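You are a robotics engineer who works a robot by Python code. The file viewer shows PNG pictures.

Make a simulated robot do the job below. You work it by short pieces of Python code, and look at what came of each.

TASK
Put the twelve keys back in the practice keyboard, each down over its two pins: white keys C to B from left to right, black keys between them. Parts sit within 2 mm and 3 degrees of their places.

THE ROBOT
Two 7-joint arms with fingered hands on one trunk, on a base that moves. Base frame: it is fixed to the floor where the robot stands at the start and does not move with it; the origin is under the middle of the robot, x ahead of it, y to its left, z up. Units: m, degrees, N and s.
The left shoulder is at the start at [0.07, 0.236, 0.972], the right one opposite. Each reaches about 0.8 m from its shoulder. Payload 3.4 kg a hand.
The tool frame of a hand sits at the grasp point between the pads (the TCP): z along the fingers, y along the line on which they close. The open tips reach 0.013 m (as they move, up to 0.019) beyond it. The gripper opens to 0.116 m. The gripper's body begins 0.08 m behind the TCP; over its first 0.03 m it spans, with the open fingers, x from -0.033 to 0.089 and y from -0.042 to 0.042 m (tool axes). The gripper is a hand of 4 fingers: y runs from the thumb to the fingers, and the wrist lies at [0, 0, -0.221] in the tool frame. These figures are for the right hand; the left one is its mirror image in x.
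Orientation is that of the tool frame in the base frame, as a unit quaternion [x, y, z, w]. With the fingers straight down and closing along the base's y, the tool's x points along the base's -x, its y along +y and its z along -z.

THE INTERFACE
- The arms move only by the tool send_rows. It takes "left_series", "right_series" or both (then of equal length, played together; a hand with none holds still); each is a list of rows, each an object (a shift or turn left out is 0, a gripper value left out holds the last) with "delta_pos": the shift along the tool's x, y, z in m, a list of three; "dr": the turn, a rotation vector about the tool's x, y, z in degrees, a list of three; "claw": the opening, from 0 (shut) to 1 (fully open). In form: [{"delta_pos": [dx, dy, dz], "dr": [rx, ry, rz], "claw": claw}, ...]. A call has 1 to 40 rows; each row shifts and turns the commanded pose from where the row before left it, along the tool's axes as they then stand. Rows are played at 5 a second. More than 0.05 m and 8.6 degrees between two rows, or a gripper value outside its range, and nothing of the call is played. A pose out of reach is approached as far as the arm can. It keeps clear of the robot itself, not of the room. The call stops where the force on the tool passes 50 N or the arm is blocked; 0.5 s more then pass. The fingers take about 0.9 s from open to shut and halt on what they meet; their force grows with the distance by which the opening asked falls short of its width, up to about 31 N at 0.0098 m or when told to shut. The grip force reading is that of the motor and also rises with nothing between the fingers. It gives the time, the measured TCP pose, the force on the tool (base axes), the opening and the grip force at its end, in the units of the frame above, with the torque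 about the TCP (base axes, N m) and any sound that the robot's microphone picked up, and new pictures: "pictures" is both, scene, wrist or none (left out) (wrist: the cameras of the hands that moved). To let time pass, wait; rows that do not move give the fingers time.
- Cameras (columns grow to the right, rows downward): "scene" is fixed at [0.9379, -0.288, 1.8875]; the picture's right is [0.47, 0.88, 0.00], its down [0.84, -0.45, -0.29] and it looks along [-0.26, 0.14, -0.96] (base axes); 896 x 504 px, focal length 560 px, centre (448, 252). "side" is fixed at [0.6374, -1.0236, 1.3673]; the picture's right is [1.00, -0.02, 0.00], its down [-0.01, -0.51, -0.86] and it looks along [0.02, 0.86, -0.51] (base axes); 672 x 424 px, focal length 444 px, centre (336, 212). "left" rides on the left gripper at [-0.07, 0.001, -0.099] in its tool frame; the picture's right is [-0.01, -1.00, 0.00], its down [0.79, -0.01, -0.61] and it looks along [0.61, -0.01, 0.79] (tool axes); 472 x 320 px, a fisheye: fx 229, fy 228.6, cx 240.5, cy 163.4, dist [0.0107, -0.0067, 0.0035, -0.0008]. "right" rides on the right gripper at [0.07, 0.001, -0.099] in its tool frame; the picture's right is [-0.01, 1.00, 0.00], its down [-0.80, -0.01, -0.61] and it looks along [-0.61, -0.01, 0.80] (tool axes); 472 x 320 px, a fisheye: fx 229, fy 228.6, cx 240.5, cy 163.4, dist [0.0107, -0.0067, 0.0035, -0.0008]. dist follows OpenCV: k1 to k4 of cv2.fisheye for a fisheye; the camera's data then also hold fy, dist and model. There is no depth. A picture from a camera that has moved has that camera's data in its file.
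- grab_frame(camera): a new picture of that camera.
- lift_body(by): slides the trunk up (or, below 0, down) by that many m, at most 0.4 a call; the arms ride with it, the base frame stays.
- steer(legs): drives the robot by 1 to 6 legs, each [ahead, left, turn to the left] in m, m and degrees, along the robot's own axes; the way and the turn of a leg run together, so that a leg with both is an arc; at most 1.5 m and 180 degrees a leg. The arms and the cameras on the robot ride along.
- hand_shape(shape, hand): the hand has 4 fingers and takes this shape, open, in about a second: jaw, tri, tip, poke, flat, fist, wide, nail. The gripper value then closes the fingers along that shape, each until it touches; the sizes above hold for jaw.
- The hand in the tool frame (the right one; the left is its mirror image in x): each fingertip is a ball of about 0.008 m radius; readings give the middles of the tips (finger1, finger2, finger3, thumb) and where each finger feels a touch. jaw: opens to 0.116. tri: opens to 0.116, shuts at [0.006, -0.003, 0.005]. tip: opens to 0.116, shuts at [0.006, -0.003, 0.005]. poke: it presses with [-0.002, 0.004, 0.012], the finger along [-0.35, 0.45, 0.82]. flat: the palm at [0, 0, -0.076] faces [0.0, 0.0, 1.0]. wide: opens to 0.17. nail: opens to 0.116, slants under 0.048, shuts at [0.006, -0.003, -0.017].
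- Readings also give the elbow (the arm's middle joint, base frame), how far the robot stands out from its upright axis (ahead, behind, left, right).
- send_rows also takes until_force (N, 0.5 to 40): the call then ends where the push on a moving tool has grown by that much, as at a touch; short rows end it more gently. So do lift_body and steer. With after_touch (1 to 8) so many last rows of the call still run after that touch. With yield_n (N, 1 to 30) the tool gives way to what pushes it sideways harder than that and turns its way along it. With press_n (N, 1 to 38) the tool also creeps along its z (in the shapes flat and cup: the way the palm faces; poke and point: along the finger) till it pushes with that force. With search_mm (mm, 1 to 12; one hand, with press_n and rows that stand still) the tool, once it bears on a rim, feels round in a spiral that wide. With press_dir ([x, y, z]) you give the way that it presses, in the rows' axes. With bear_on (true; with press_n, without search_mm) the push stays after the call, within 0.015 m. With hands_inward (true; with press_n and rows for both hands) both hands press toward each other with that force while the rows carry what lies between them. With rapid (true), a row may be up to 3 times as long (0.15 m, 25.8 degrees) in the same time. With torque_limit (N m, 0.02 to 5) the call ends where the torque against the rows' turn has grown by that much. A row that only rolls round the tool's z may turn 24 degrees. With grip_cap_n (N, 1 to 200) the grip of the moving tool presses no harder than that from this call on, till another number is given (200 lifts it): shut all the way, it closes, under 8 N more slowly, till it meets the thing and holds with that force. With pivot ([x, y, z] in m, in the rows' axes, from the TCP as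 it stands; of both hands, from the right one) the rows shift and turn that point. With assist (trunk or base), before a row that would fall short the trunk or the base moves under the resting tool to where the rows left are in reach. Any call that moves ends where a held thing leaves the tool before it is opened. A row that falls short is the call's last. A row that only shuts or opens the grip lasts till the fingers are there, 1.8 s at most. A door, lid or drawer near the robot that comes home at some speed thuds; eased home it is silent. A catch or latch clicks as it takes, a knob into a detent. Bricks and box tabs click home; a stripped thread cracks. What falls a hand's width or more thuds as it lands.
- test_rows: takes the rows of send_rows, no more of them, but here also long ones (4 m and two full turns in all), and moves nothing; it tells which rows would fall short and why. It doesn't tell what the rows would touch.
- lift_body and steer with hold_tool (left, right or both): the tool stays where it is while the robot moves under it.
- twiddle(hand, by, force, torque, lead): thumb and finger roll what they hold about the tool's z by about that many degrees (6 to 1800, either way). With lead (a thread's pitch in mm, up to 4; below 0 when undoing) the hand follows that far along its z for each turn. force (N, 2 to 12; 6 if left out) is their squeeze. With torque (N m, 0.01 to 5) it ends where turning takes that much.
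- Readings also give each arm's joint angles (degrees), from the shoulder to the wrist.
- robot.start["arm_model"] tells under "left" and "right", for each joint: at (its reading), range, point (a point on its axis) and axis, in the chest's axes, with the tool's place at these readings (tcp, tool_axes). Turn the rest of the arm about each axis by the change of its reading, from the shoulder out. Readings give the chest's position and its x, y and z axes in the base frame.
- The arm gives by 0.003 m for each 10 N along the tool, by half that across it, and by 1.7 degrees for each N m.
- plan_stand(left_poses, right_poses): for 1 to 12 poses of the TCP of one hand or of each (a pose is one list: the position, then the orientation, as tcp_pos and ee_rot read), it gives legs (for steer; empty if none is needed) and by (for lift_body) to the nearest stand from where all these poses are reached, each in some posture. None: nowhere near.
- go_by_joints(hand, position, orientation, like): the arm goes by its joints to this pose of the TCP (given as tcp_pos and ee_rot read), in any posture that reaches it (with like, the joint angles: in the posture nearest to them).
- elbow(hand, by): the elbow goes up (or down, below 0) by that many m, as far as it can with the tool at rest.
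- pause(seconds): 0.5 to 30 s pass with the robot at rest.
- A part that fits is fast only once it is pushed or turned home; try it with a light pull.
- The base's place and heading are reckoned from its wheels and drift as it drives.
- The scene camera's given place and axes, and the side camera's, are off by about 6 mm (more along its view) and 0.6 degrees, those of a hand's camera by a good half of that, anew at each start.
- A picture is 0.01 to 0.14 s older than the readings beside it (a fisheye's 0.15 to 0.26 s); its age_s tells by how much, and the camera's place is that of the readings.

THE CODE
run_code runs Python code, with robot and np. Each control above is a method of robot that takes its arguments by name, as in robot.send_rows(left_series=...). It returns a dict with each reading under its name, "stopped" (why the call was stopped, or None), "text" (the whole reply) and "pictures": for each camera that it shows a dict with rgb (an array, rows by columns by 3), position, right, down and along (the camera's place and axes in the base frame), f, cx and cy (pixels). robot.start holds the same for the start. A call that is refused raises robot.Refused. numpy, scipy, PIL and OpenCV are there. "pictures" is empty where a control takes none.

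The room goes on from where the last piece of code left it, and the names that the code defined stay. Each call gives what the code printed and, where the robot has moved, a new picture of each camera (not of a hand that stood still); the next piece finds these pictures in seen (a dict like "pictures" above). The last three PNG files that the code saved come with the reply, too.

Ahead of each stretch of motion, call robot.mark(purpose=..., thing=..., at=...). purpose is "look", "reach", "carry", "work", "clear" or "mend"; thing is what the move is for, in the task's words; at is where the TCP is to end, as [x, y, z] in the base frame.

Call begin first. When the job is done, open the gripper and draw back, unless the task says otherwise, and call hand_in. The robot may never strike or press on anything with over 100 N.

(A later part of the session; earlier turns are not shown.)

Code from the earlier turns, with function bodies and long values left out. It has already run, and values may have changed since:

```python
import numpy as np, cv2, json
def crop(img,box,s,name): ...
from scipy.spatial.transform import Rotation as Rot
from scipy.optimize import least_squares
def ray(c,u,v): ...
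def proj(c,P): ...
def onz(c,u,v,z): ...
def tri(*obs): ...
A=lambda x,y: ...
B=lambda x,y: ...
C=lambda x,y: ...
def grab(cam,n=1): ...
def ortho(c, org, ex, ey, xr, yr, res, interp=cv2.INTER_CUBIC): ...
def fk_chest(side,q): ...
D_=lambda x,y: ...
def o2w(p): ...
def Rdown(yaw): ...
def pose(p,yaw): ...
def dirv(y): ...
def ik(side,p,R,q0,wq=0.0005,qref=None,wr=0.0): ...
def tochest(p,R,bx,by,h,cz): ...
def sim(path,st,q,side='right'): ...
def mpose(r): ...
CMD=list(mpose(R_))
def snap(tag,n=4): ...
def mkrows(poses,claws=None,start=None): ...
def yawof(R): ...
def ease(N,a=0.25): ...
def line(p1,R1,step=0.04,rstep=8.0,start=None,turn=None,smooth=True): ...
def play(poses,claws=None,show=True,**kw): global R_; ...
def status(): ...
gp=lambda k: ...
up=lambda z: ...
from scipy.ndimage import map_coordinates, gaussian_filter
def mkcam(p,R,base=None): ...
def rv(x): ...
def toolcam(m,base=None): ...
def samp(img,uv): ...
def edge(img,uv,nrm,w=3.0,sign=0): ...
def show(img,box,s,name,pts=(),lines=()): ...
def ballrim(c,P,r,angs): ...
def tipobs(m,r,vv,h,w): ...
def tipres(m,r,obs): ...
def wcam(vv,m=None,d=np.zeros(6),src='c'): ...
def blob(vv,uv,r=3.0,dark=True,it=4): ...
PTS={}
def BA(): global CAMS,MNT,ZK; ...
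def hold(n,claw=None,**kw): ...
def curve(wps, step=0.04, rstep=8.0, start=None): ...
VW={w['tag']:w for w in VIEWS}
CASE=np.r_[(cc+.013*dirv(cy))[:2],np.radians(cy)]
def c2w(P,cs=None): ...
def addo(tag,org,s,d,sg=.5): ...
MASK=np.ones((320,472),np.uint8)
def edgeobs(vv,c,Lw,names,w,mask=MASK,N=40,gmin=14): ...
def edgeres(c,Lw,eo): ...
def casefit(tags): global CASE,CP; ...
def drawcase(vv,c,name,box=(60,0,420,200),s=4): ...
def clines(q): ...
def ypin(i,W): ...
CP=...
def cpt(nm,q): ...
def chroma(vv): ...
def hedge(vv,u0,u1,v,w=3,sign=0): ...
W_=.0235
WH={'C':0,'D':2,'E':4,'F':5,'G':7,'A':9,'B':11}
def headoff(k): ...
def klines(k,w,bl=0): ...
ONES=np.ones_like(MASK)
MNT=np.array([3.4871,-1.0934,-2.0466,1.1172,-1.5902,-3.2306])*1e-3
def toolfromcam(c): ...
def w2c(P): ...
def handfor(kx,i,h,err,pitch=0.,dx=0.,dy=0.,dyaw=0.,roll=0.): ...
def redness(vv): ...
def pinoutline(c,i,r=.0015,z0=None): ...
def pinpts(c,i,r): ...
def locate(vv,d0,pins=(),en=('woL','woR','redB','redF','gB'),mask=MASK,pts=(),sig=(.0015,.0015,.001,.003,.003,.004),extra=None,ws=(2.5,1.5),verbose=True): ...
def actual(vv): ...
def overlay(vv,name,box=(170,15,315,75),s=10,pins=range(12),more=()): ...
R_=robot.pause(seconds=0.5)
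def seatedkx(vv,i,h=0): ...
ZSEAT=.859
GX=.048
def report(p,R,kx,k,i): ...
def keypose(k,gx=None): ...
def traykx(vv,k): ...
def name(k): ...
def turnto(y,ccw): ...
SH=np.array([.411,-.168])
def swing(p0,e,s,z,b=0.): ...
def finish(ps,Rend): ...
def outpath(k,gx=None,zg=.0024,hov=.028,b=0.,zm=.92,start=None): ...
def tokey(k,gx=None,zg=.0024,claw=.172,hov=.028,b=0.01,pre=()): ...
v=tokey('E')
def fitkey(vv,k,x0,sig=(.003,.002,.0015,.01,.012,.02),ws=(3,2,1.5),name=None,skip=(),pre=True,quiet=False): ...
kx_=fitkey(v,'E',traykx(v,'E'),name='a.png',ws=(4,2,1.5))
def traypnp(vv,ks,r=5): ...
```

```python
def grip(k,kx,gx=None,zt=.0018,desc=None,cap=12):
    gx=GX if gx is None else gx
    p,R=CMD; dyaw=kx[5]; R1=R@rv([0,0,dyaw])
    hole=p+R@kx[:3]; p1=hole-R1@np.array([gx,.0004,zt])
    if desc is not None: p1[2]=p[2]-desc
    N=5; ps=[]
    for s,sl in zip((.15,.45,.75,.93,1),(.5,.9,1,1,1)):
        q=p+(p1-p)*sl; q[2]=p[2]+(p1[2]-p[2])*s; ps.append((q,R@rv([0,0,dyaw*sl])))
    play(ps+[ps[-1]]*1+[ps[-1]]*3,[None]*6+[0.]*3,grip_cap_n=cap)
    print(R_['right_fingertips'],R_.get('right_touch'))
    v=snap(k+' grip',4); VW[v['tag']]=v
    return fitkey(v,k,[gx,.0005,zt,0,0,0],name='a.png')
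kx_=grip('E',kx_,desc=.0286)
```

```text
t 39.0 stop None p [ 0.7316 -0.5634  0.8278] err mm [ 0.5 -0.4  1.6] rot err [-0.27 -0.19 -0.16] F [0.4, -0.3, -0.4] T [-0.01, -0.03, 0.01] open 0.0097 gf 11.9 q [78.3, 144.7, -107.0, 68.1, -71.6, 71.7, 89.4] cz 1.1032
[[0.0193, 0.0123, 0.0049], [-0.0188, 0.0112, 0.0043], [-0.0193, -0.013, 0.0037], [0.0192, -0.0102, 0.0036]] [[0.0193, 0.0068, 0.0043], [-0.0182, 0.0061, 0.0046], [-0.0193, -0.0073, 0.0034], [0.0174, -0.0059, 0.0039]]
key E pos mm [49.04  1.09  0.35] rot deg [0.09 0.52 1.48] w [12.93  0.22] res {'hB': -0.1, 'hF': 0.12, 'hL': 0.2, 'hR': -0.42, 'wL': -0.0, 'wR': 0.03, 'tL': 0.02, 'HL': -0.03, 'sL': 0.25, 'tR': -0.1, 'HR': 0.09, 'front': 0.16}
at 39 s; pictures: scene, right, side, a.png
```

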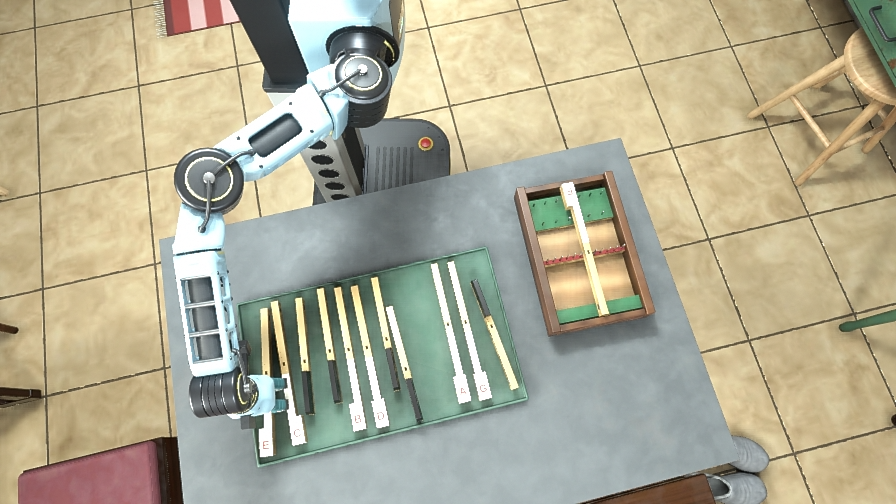

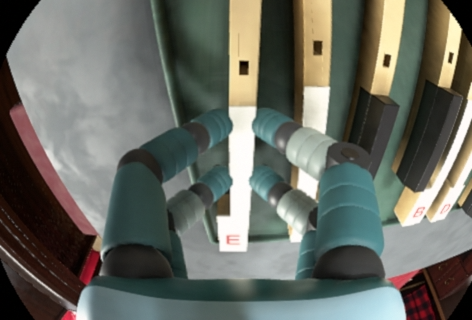

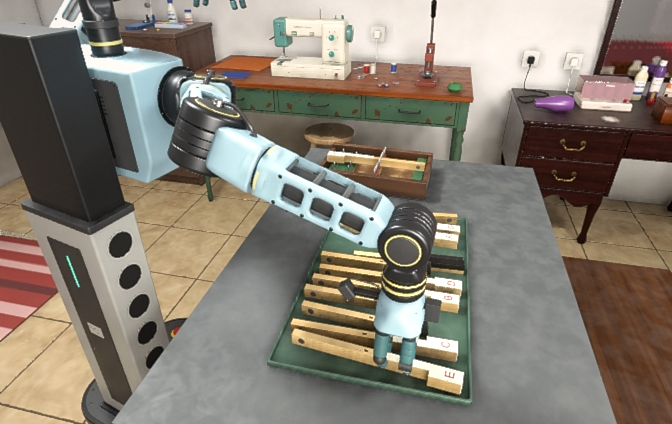

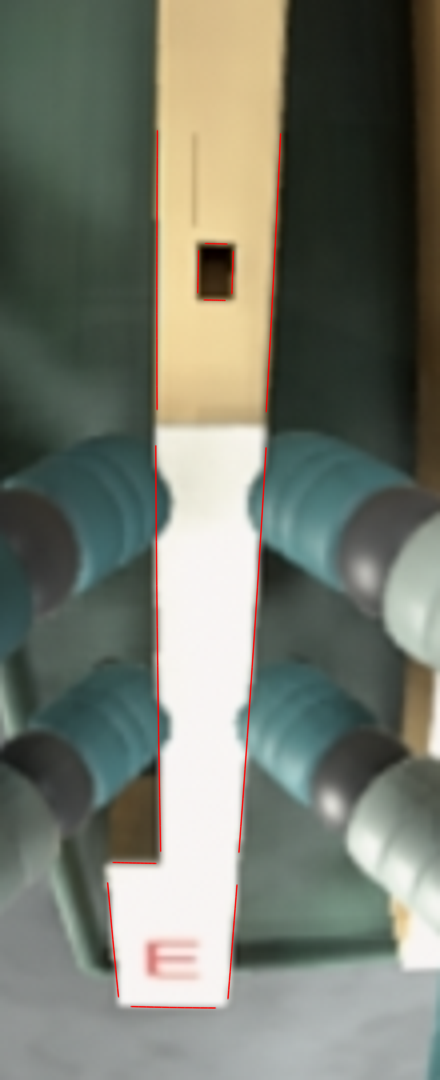

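```python
ERR0=np.r_[-.0003,.0014,-.0007,np.radians([-.25,-.3,-.15])]
def handfor(kx,i,h,err,pitch=0.,dx=0.,dy=0.,dyaw=0.,roll=0.):
    # h: height of the slot's underside over the rail; pitch>0: front down; dyaw>0: front to the left
    Rk=Rdown(np.degrees(CASE[2])-dyaw)@rv(np.radians([roll,pitch,0]))
    pk=c2w([dx,ypin(i,W_)+dy,ZSEAT+h-.010])-Rk@[0,0,.010]
    R=Rk@rv(kx[3:]).T; p=pk-R@kx[:3]
    return p-err[:3],rv(err[3:]).T@R
def carry(k,i,kx,h=.036,err=None,b=.01,zm=.925,**kw):
    err=ERR0 if err is None else err
    e,Re=handfor(kx,i,h,err,**kw); robot.mark(purpose='carry',thing=name(k),at=[float(x) for x in e-up(h)])
    p0=CMD[0].copy(); d=(yawof(Re)-yawof(CMD[1]))%360; dy=d if d<315 else d-360
    m=lambda s,z:swing(p0,e,s,z,b); zt=max(zm,e[2]+.025)
    ps=finish(curve([(p0+up(.03),0),(m(.06,p0[2]+.065),dy*.05),(m(.35,zt),dy*.36),(m(.7,zt),dy*.72),(m(.98,e[2]+.018),dy*.99),(e,dy)]),Re)
    ps=[(p0+up(.003),CMD[1])]+ps; ps+=[ps[-1]]*4
    t_=robot.test_rows(right_series=mkrows(ps))['text']; assert t_.startswith('every row'),t_
    play(ps); v=snap(k+' hover',8); VW[v['tag']]=v; return v
def casemask(placed,vv,err,margin=1.5):
    m=MASK.copy(); c=wcam(vv,None,err)
    for i in placed:
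        y=ypin(i,W_); zt=ZSEAT+(.013 if i in(1,3,6,8,10) else .002)
        for x0 in np.arange(-.15,.06,.01):
            hw=.0075; zz=zt if -.1<x0<-.02 else ZSEAT+.002
            ys=(y-hw,y+hw) if x0>-.1 else (y-.018,y+.018)
            P=c2w([[x,yy_,z] for x in(x0,x0+.01) for yy_ in ys for z in(CP['zr'],zz)])
            cv2.fillConvexPoly(m,cv2.convexHull(proj(c,P).astype(np.int32)),0)
    return cv2.erode(m,np.ones((3,3),np.uint8))
def holelines(placed):
    L={}
    for i in placed:
        y=ypin(i,W_)
    return L
def measure(v,k,i,kx,placed,err=None,box=(170,25,315,85),**kw):
    err=ERR0 if err is None else err
    kx=fitkey(v,k,kx,name='b.png',**kw); m=casemask(placed,v,err)
    err=locate(v,err,pins=[j for j in range(12) if j not in placed and j!=i],mask=m,ws=(3,2,1.5)); report(*actual(v),kx,k,i)
    overlay(v,'a.png',box=box); return kx,err
PLACED=[5]
v=carry('E',4,kx_,dyaw=.45); kx_,ERR=measure(v,'E',4,kx_,PLACED)
```

```text
t 40.5 stop stopped in row 6 (right hand): the held thing left the tool; the commanded pose is now the measured one p [ 0.7394 -0.5612  0.8669] err mm [  -5.1 -686.7  -29.6] rot err [  0.77  -0.26 178.3 ] F [0.3, -0.7, 0.3] T [-0.02, -0.01, -0.01] open 0.0001 gf 3.2 q [74.2, 145.4, -101.6, 68.8, -70.0, 75.7, 88.5] cz 1.1029
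key E pos mm [52.68 -2.08  0.92] rot deg [0.02 0.99 2.11] w [15.1   0.68] res {'hB': -0.11, 'hL': 0.04, 'wL': 0.19, 'tL': 0.09, 'sL': -0.24, 'tR': 0.15}
locate E hover dp mm [-0.28  0.84 -0.49] drot [-0.27 -0.31 -0.2 ] r 1.5 [(26, 0.68), (1, 0.01)]
E vs seat (back,left,up) mm: hole [ 3.95  2.63 35.61]  front slot [ 4.07  5.06 34.53]  rot (roll,pitch,yaw) [-0.09  0.5   1.13]
at 40 s; pictures: scene, right, side, b.png, a.png
```

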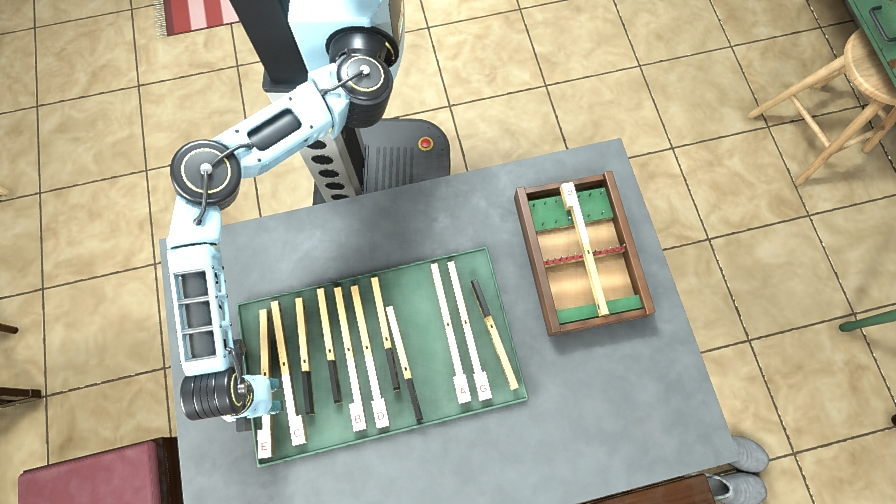

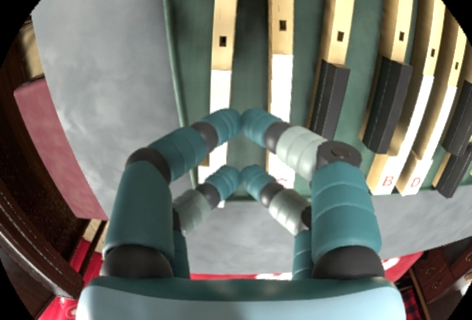

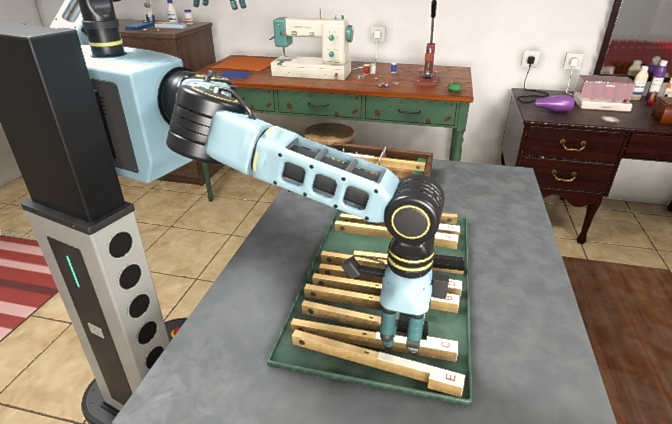

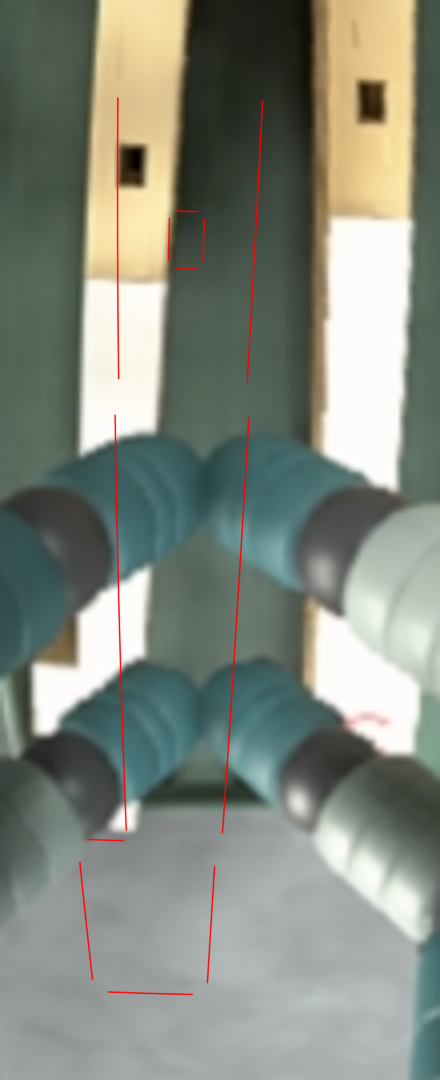

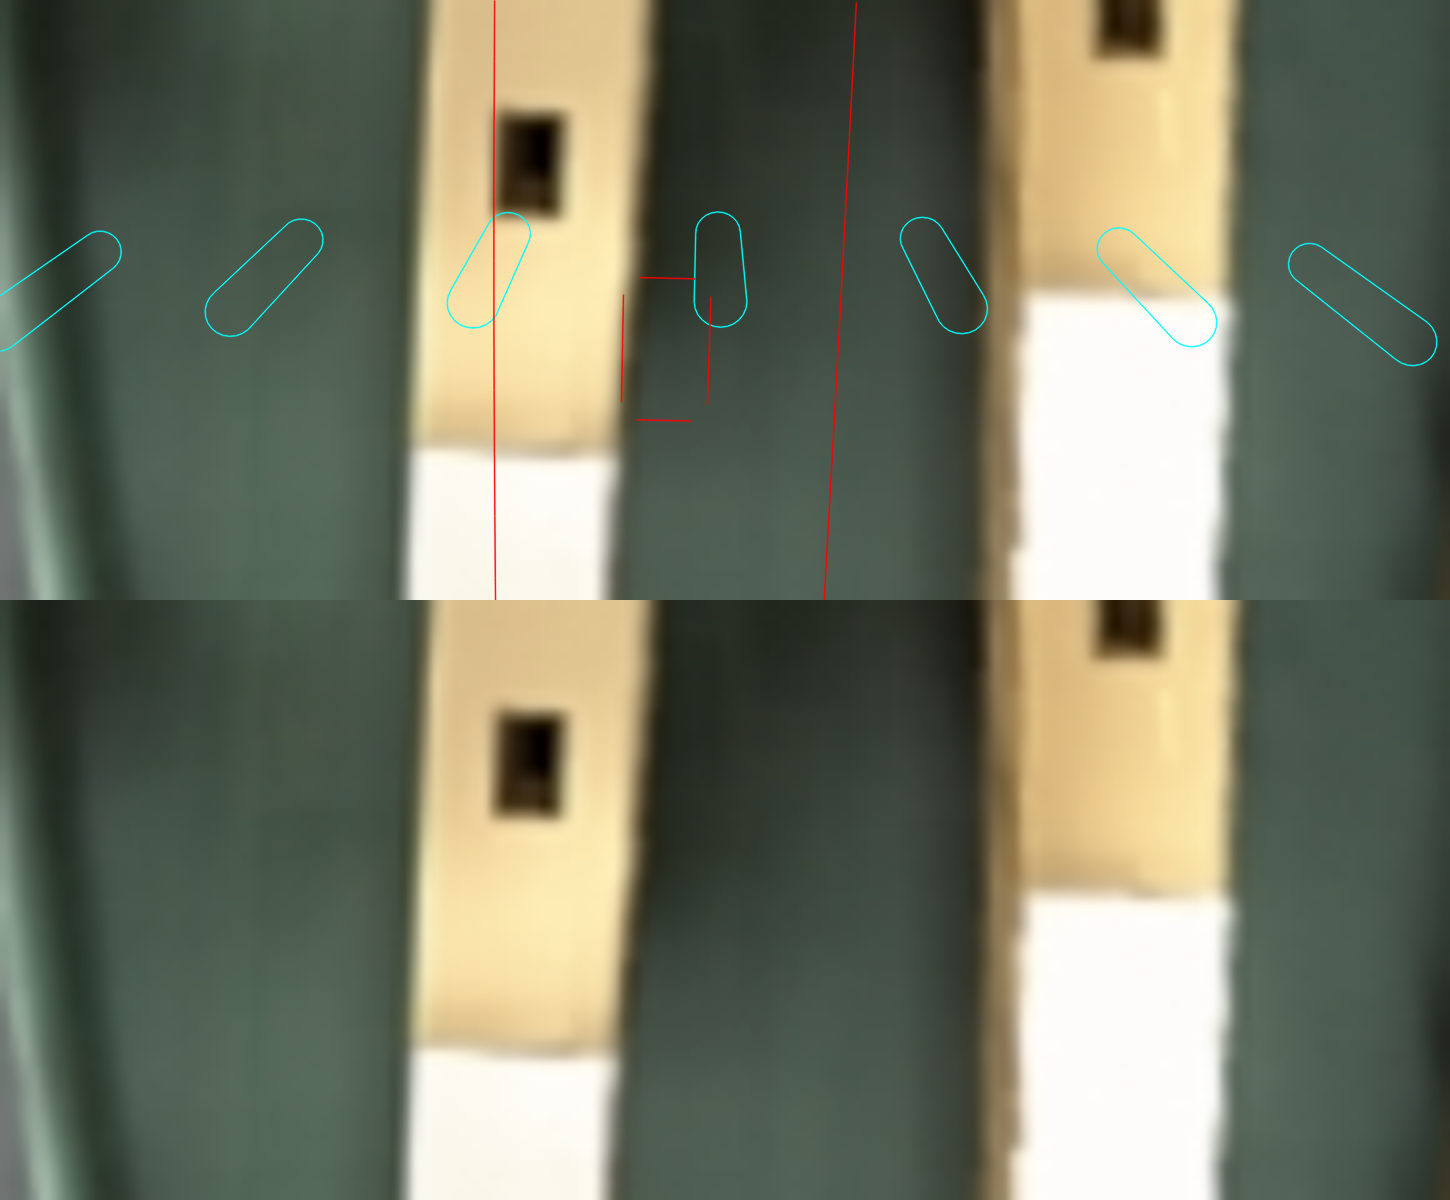

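```python
print([l for l in R_['text'].split('\n') if 'sound' in l or 'hear' in l or 'thud' in l])
def resync():
    p,R=mpose(R_); CMD[0]=p-np.array([.0006,-.0008,.0012]); CMD[1]=rv(np.radians([-.1,-.05,-.15])).T@R
resync()
robot.mark(purpose='mend',thing='white key E',at=[.731,-.565,.823])
v=snap('E tray2',4); v['shift']=np.array([-3,0]); d=traypnp(v,['C','b1','b2','B'])
c=toolcam(MNT); hh=onz(c,*blob(v,(223,41.5),6),CMD[0][2]+d[2]-ZK); print(hh)
kx_=fitkey(v,'E',np.r_[hh,0,0,np.radians(2.5)],skip=('tL','tR','HL','HR','sL','front'),name='a.png')
hole=CMD[0]+CMD[1]@kx_[:3]; y=yawof(CMD[1]@rv(kx_[3:]))
ps=line(hole-GX*dirv(y)+up(.027),Rdown(y),step=.006); ps+=[ps[-1]]*4
play(ps,[.172]*len(ps))
v=snap('E tray3',6); kx_=fitkey(v,'E',[GX,0,.027,0,0,0],name='a.png'); v['shift']=np.array([-3,0]); d=traypnp(v,['C','b1','b2','B']); print('wood top in tool z',CMD[0][2]+d[2]-ZK)
```

```text
[]
tray pnp ['C', 'b1', 'b2', 'B'] [ 1.43 -1.01  2.97] [ 0.03 -0.01  0.58] [-0.4  0.2  2.2  1.4 -3.1 -1.8  0.8 -0.1]
[ 0.0562 -0.011   0.0443]
key E pos mm [ 56.01 -11.06  44.07] rot deg [-0.   -0.02  5.04] w [13.06  0.4 ] res {'hB': 0.02, 'hF': -0.02, 'hL': 0.32, 'hR': -0.08, 'wL': 0.04, 'wR': 0.04}
t 42.4 stop None p [ 0.7259 -0.5727  0.8495] err mm [-0.5 -0.3  1.2] rot err [-0.34  0.07 -0.6 ] F [0.4, -0.1, -0.2] T [0.01, 0.01, -0.03] open 0.0202 gf 0.1 q [75.8, 145.9, -105.0, 67.3, -69.8, 73.9, 91.3] cz 1.1018
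key E pos mm [43.55  6.77 25.6 ] rot deg [-0.07 -1.12  0.45] w [13.07 -0.74] res {'hB': 0.06, 'hF': -0.1, 'hL': -0.04, 'hR': -0.16, 'wL': -0.31, 'wR': 0.26, 'tL': 0.66, 'HL': -0.51, 'sL': -0.3, 'tR': -0.54, 'HR': -0.32, 'front': -0.17}
tray pnp ['C', 'b1', 'b2', 'B'] [1.09 0.32 0.45] [ 0.06 -0.02  0.03] [ 0.2 -0.1 -0.3  0.4 -0.5  0.1  4.3 -0.2]
wood top in tool z 0.02446441652254905
at 42 s; pictures: scene, right, side, a.png
```

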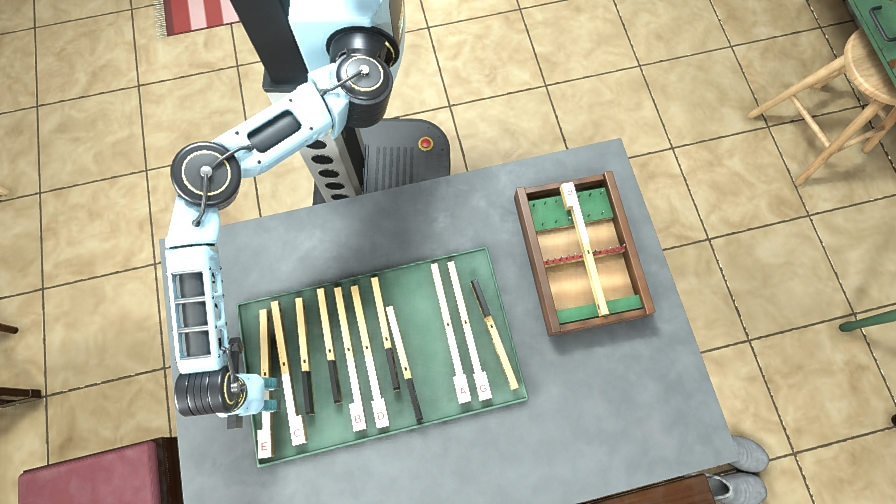

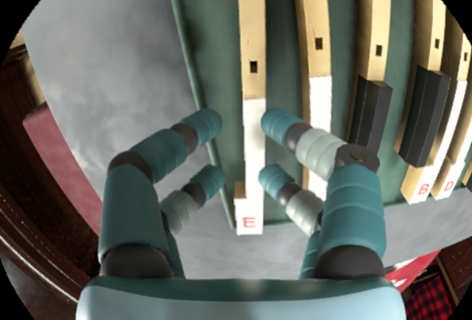

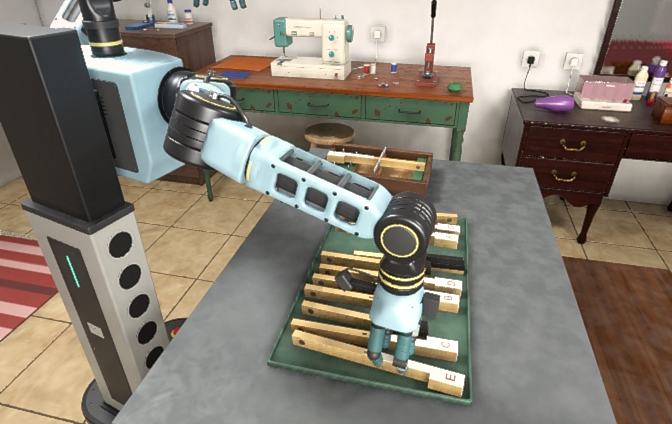

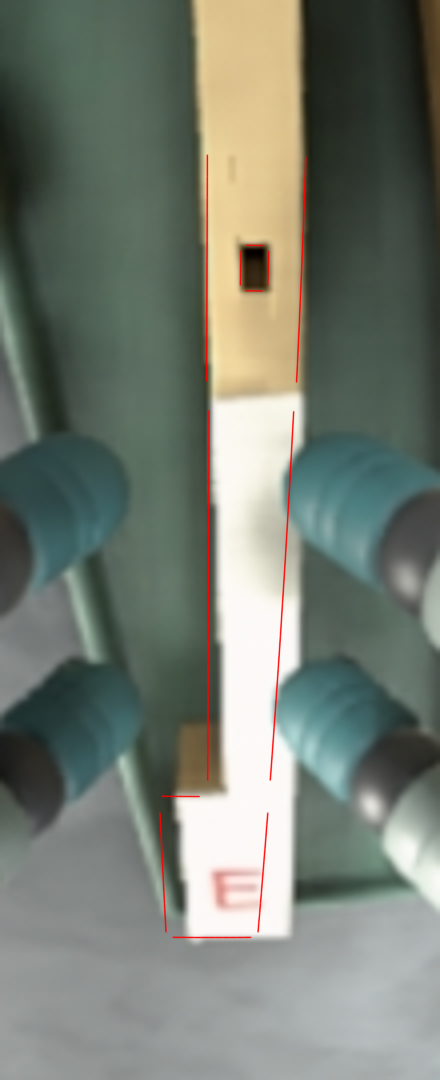

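```python
_fitkey=fitkey
def yawsearch(vv,k,x0):
    ct=toolcam(MNT); g=vv['f32'].mean(2); best=None; x0=np.array(x0,float)
    xs=np.r_[np.linspace(.02,-.015,8),np.linspace(-.022,-.09,16)] if k in WH else np.linspace(.03,-.015,16)
    for dy in np.arange(-.001,.0011,.0005):
      for a in np.radians(np.arange(-5,5.01,.25)):
        R=rv(x0[3:]+[0,0,a]); s=0
        for sg in(1,-1):
            for off,wt in((.0055,1),(.0075,-1)):
                uv=proj(ct,x0[:3]+[0,dy,0]+np.c_[xs,np.full(len(xs),sg*off),0*xs]@R.T); s+=wt*map_coordinates(g,[uv[:,1]-.5,uv[:,0]-.5],order=1).mean()
        if best is None or s>best[0]: best=(s,dy,a)
    x0[1]+=best[1]; x0[5]+=best[2]; return x0
def fitkey(vv,k,x0,search=False,**kw):
    if search:
        x=_fitkey(vv,k,x0,quiet=True,ws=(2.5,),skip=('tL','tR','HL','HR','sL','sR','front','wL','wR','bL','bR','bB'),sig=(.003,.003,.0002,.001,.001,.001))
        x0=yawsearch(vv,k,x); kw['pre']=False
    return _fitkey(vv,k,x0,**kw)
kx_=fitkey(v,'E',[.0435,.0068,.0245,0,0,0],search=True,name='a.png')
```

```text
key E pos mm [44.26  6.58 22.43] rot deg [ 0.06  0.37 -2.02] w [13.05  0.29] res {'hB': -0.01, 'hF': 0.06, 'hL': -0.17, 'hR': -0.13, 'wL': -0.01, 'wR': 0.03, 'tL': -0.06, 'HL': -0.0, 'sL': 0.37, 'tR': -0.17, 'HR': 0.27, 'front': 0.19}
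at 42 s; pictures: a.png
```

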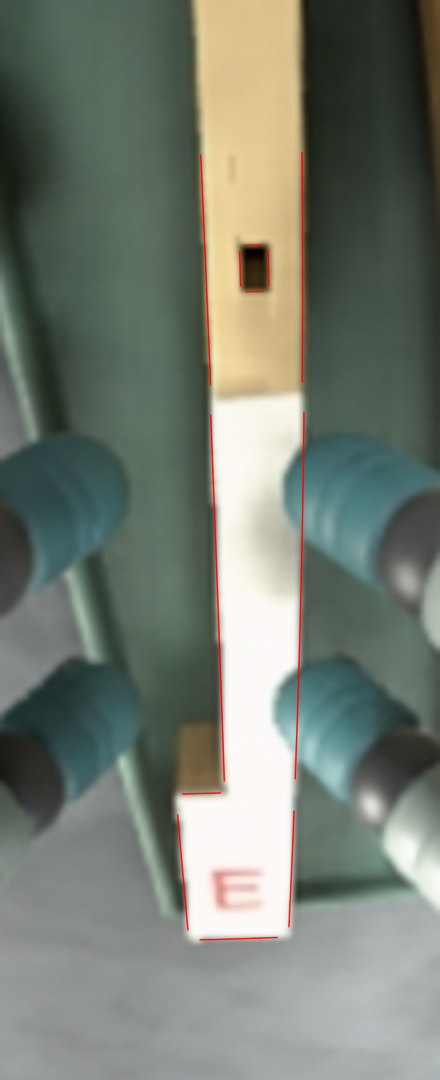

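```python
def grip(k,kx,gx=None,zt=-.002,desc=None,cap=12,big=False):
    gx=GX if gx is None else gx
    p,R=CMD; dyaw=kx[5]; R1=R@rv([0,0,dyaw])
    hole=p+R@kx[:3]; p1=hole-R1@np.array([gx,.0003,zt])
    if desc is not None: p1[2]=p[2]-desc
    ps=[]
    for s,sl in (zip((.03,.1,.25,.55,.85,1),(.4,.85,1,1,1,1)) if big else zip((.1,.35,.68,.92,1),(.55,1,1,1,1))):
        q=p+(p1-p)*sl; q[2]=p[2]+(p1[2]-p[2])*s; ps.append((q,R@rv([0,0,dyaw*sl])))
    n=len(ps)
    play(ps+[ps[-1]]*2+[ps[-1]]*4,[None]*(n+2)+[0.]*4,grip_cap_n=cap)
    print(R_['right_fingertips'],R_.get('right_touch'))
    v=snap(k+' grip',4); VW[v['tag']]=v
    return fitkey(v,k,[gx,.0005,zt,0,0,0],name='a.png',search=True)
kx_=grip('E',kx_,desc=.0243,big=True)
```

```text
t 45.5 stop None p [ 0.7325 -0.5675  0.825 ] err mm [-0.5 -1.   1. ] rot err [-0.07  0.25 -0.62] F [-0.4, 0.1, 0.2] T [0.02, 0.03, -0.03] open 0.0106 gf 12.6 q [78.1, 143.7, -108.1, 66.4, -70.5, 71.4, 90.3] cz 1.1018
[[0.019, 0.0122, 0.0039], [-0.0191, 0.0108, 0.0036], [-0.0184, -0.0115, 0.0043], [0.0193, -0.0124, 0.0039]] [[0.0192, 0.0061, 0.004], [-0.0196, 0.0059, 0.0049], [-0.0187, -0.0065, 0.0037], [0.0189, -0.0069, 0.0037]]
key E pos mm [48.99 -0.15 -2.88] rot deg [ 0.04 -0.05  0.34] w [12.99  0.21] res {'hB': 0.07, 'hF': -0.05, 'hL': -0.02, 'hR': -0.24, 'wL': -0.04, 'wR': 0.01, 'tL': -0.04, 'HL': 0.08, 'sL': 0.11, 'tR': -0.06, 'HR': 0.06, 'front': 0.05}
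at 46 s; pictures: scene, right, side, a.png
```

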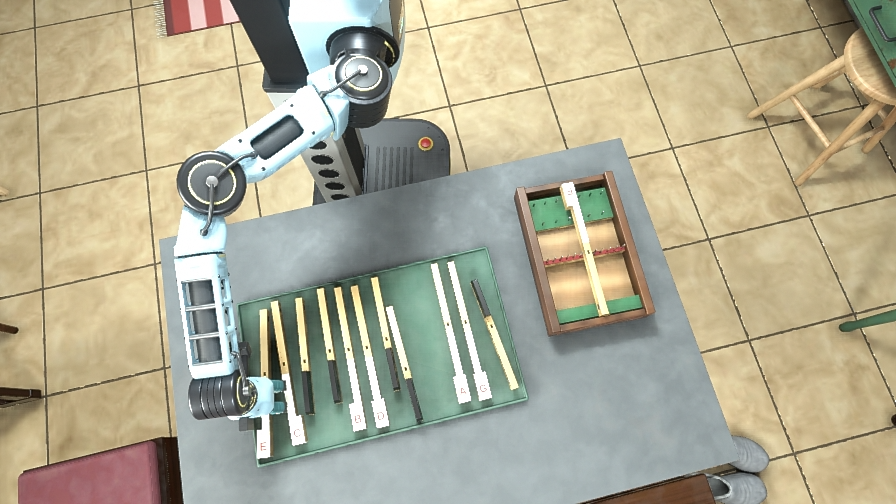

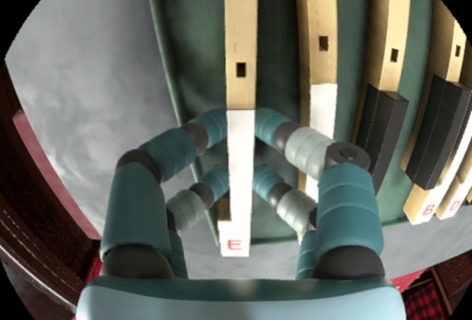

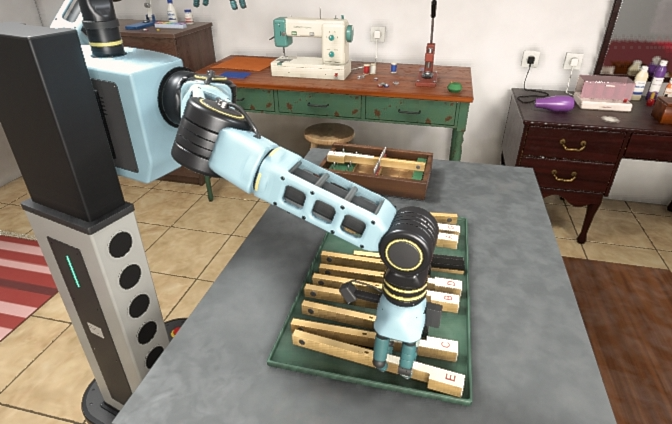

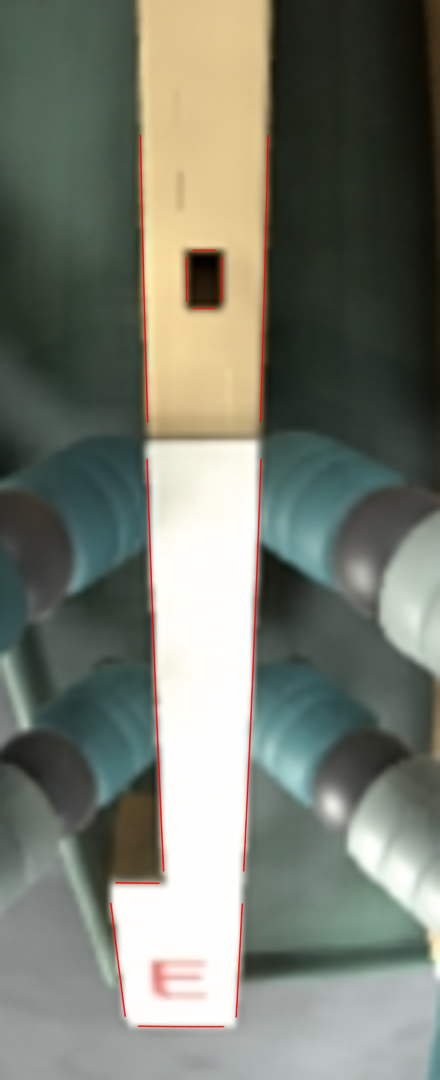

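```python
CMD[0]=CMD[0]+np.array([-.0012,-.0013,-.0004]); CMD[1]=rv(np.radians([0,0,-.3]))@CMD[1]
robot.mark(purpose='carry',thing='white key E',at=[float(x) for x in handfor(kx_,4,0,ERR0)[0]])
p0=CMD[0].copy(); ps=[(p0+up(z),CMD[1]) for z in (.002,.006,.012,.019,.024,.025,.025,.025,.025)]
play(ps); print(R_['right_fingertips'],R_.get('right_touch'))
v=snap('E lift',4); kx_=fitkey(v,'E',kx_,name='a.png')
```

```text
t 47.4 stop None p [ 0.7311 -0.5654  0.849 ] err mm [-0.7  2.4  0.4] rot err [-0.09  0.13 -0.32] F [-0.1, 0.3, 0.2] T [-0.02, -0.02, -0.01] open 0.0107 gf 11.9 q [76.2, 145.4, -104.1, 68.1, -70.9, 74.3, 91.0] cz 1.1025
[[0.019, 0.0122, 0.0039], [-0.0191, 0.0108, 0.0036], [-0.0184, -0.0115, 0.0043], [0.0193, -0.0124, 0.0039]] [[0.019, 0.0056, 0.0038], [-0.0186, 0.0058, 0.0038], [-0.019, -0.0077, 0.003], [0.0196, -0.0072, 0.0041]]
key E pos mm [49.06 -0.24 -3.05] rot deg [ 0.05 -0.17  0.24] w [12.85  0.26] res {'hB': 0.11, 'hF': -0.09, 'hL': 0.04, 'hR': -0.5, 'wL': -0.02, 'wR': -0.09, 'tL': -0.05, 'HL': 0.15, 'sL': 0.08, 'tR': 0.02, 'HR': -0.07, 'front': 0.01}
at 47 s; pictures: scene, right, side, a.png
```

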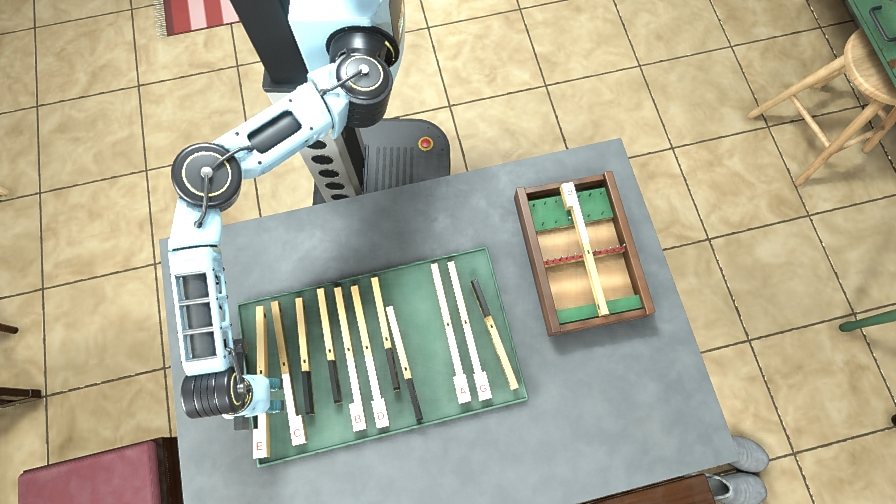

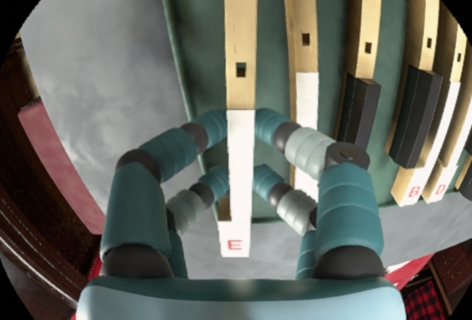

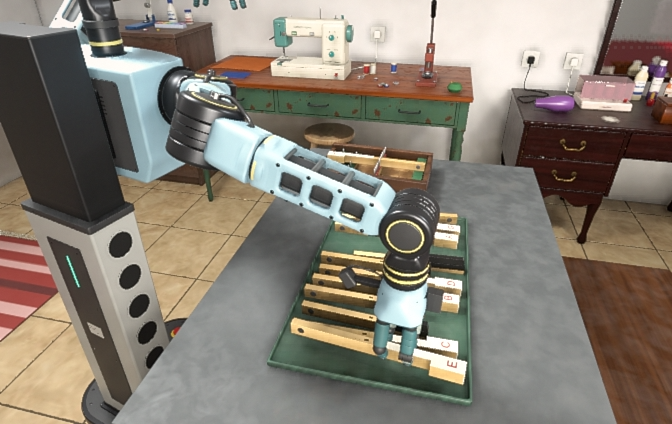

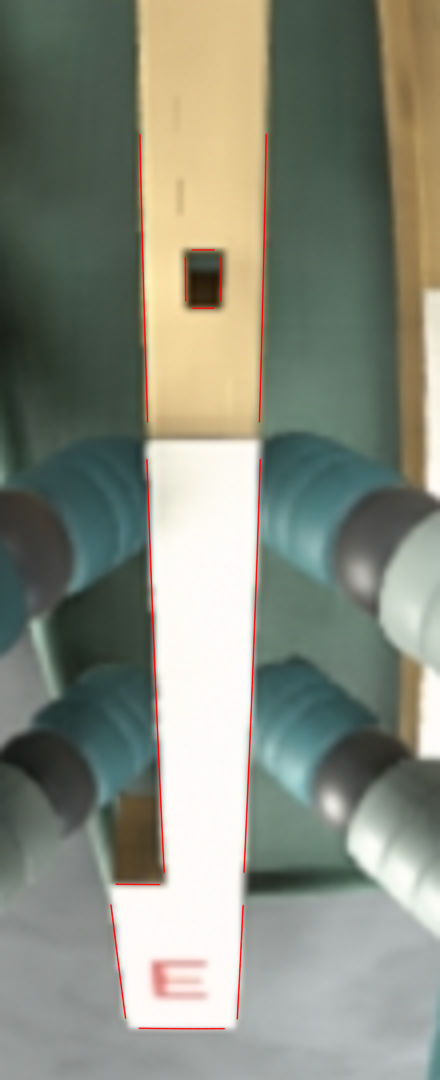

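```python
def carry(k,i,kx,h=.036,err=None,b=.01,zm=.92,lifted=False,**kw):
    err=ERR0 if err is None else err
    e,Re=handfor(kx,i,h,err,**kw); robot.mark(purpose='carry',thing=name(k),at=[float(x) for x in e-up(h)])
    pre=[] if lifted else [(CMD[0]+up(z),CMD[1]) for z in (.002,.007,.014,.023)]
    st=pre[-1] if pre else CMD
    p0=st[0].copy(); d=(yawof(Re)-yawof(CMD[1]))%360; dy=d if d<315 else d-360
    m=lambda s,z:swing(p0,e,s,z,b); zt=max(zm,e[2]+.025)
    ps=pre+finish(curve([(p0+up(.012),0),(m(.06,p0[2]+.045),dy*.05),(m(.35,zt),dy*.36),(m(.7,zt),dy*.72),(m(.98,e[2]+.018),dy*.99),(e,dy)],start=st),Re)
    ps+=[ps[-1]]*4
    t_=robot.test_rows(right_series=mkrows(ps))['text']; assert t_.startswith('every row'),t_
    play(ps); assert R_['stopped'] is None
    v=snap(k+' hover',8); VW[v['tag']]=v; return v
v=carry('E',4,kx_,dyaw=.45,lifted=True); kx_,ERR=measure(v,'E',4,kx_,PLACED)
```

```text
t 53.9 stop None p [0.7462 0.1272 0.8946] err mm [1.8 1.9 2.1] rot err [-0.34  0.11 -0.1 ] F [0.6, 0.6, -0.7] T [0.04, 0.02, 0.0] open 0.0108 gf 11.9 q [68.5, 64.5, -59.2, 91.1, -98.9, 101.4, 11.8] cz 1.1004
key E pos mm [49.   -0.11 -2.43] rot deg [-0.13 -0.65  0.17] w [12.83  0.32] res {'hB': 0.16, 'hF': -0.21, 'hL': 0.32, 'hR': -0.14, 'wL': 0.01, 'wR': 0.1, 'tL': 0.0, 'HL': 0.13, 'sL': -0.35, 'tR': -0.08, 'HR': -0.06, 'front': -0.22}
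locate E hover dp mm [ 0.06  5.38 -0.84] drot [-0.33 -0.28 -0.14] r 1.55 [(97, 0.56), (77, 1.59)]
E vs seat (back,left,up) mm: hole [-1.12  3.68 35.23]  front slot [-1.08  4.48 36.22]  rot (roll,pitch,yaw) [-0.27 -0.47  0.37]
at 54 s; pictures: scene, right, side, b.png, a.png
```

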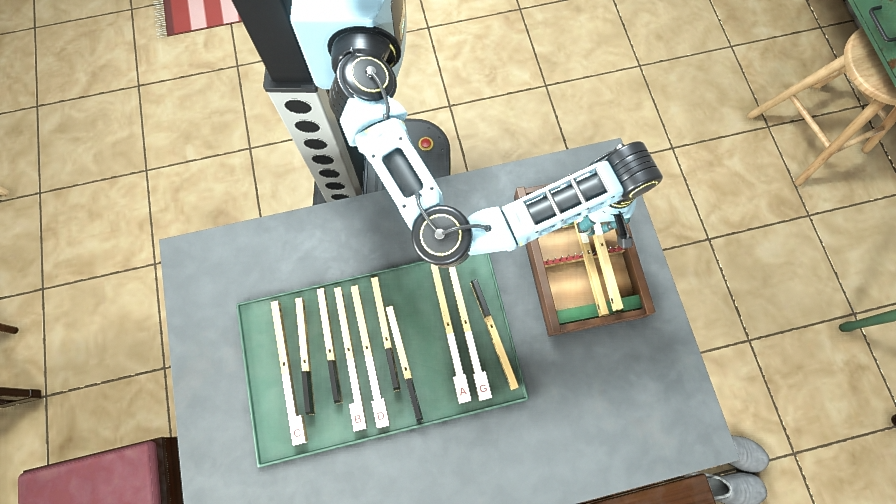

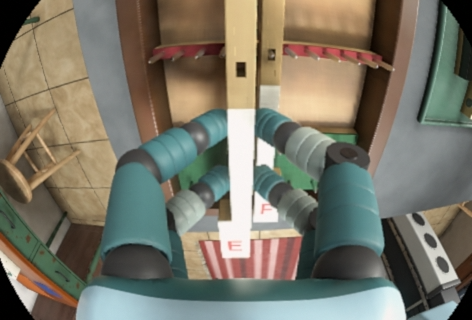

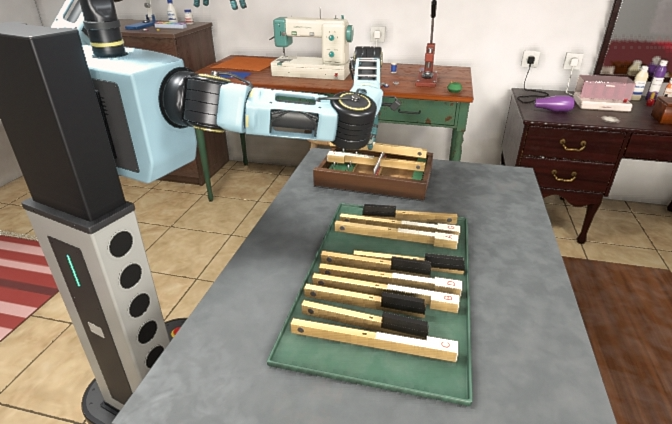

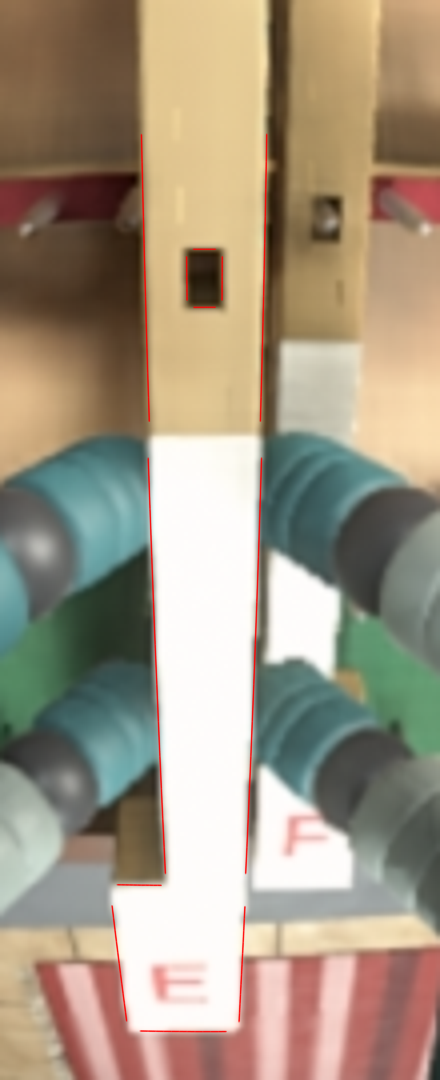

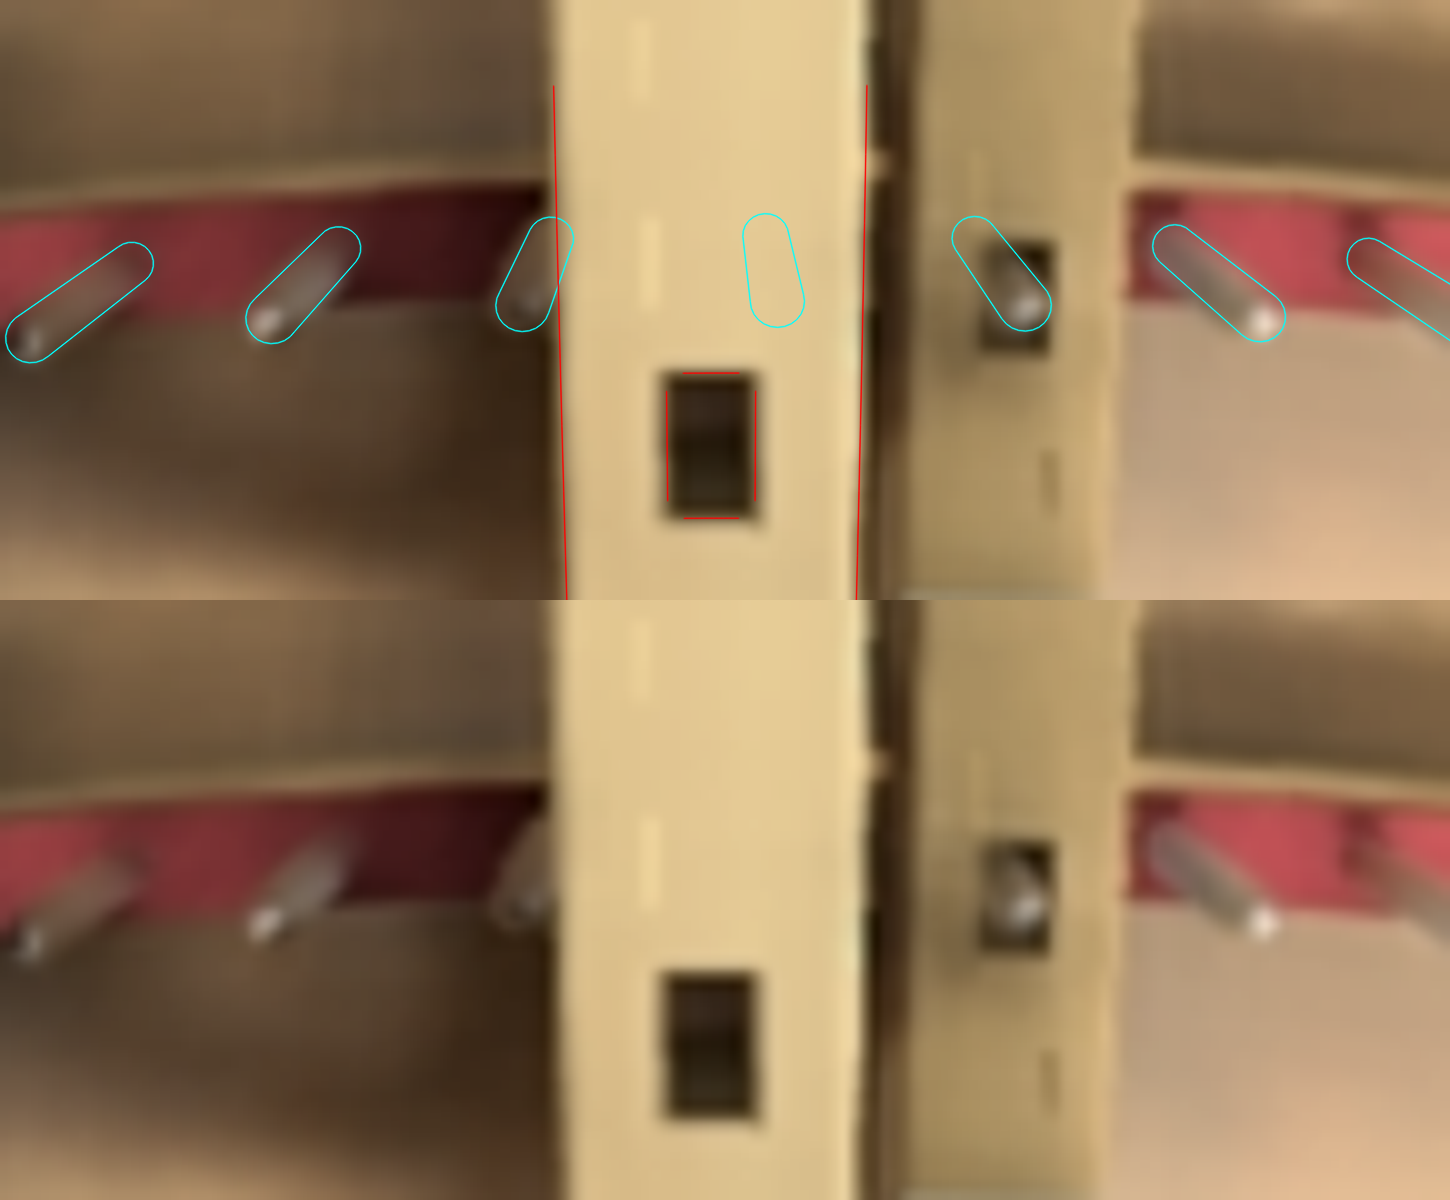

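```python
ps=line(*handfor(kx_,4,.0295,ERR,dyaw=.45,dy=.0001,dx=-.0003),step=.003); play(ps+[ps[-1]]*4)
v=snap('E near',8); kx_,ERR=measure(v,'E',4,kx_,PLACED,err=ERR)
```

```text
t 55.4 stop None p [0.7479 0.1242 0.8862] err mm [ 4.   2.6 -0.2] rot err [-0.38  0.28 -0.15] F [0.4, 0.2, 0.0] T [0.04, 0.03, 0.01] open 0.0108 gf 11.7 q [67.2, 65.9, -59.4, 92.5, -99.2, 99.8, 11.9] cz 1.1004
key E pos mm [48.93 -0.15 -2.08] rot deg [-0.14 -0.81  0.12] w [12.88  0.32] res {'hB': 0.19, 'hF': -0.21, 'hL': 0.27, 'hR': -0.19, 'wL': -0.03, 'wR': -0.06, 'tL': 0.03, 'HL': 0.06, 'sL': -0.2, 'tR': 0.07, 'HR': -0.15, 'front': -0.13}
locate E near dp mm [ 1.33  4.46 -2.75] drot [-0.36 -0.34 -0.09] r 1.53 [(103, 0.55), (79, 1.43)]
E vs seat (back,left,up) mm: hole [ 1.09 -0.31 27.28]  front slot [ 1.12  0.45 27.5 ]  rot (roll,pitch,yaw) [-0.02 -0.1   0.35]
at 55 s; pictures: scene, right, side, b.png, a.png
```

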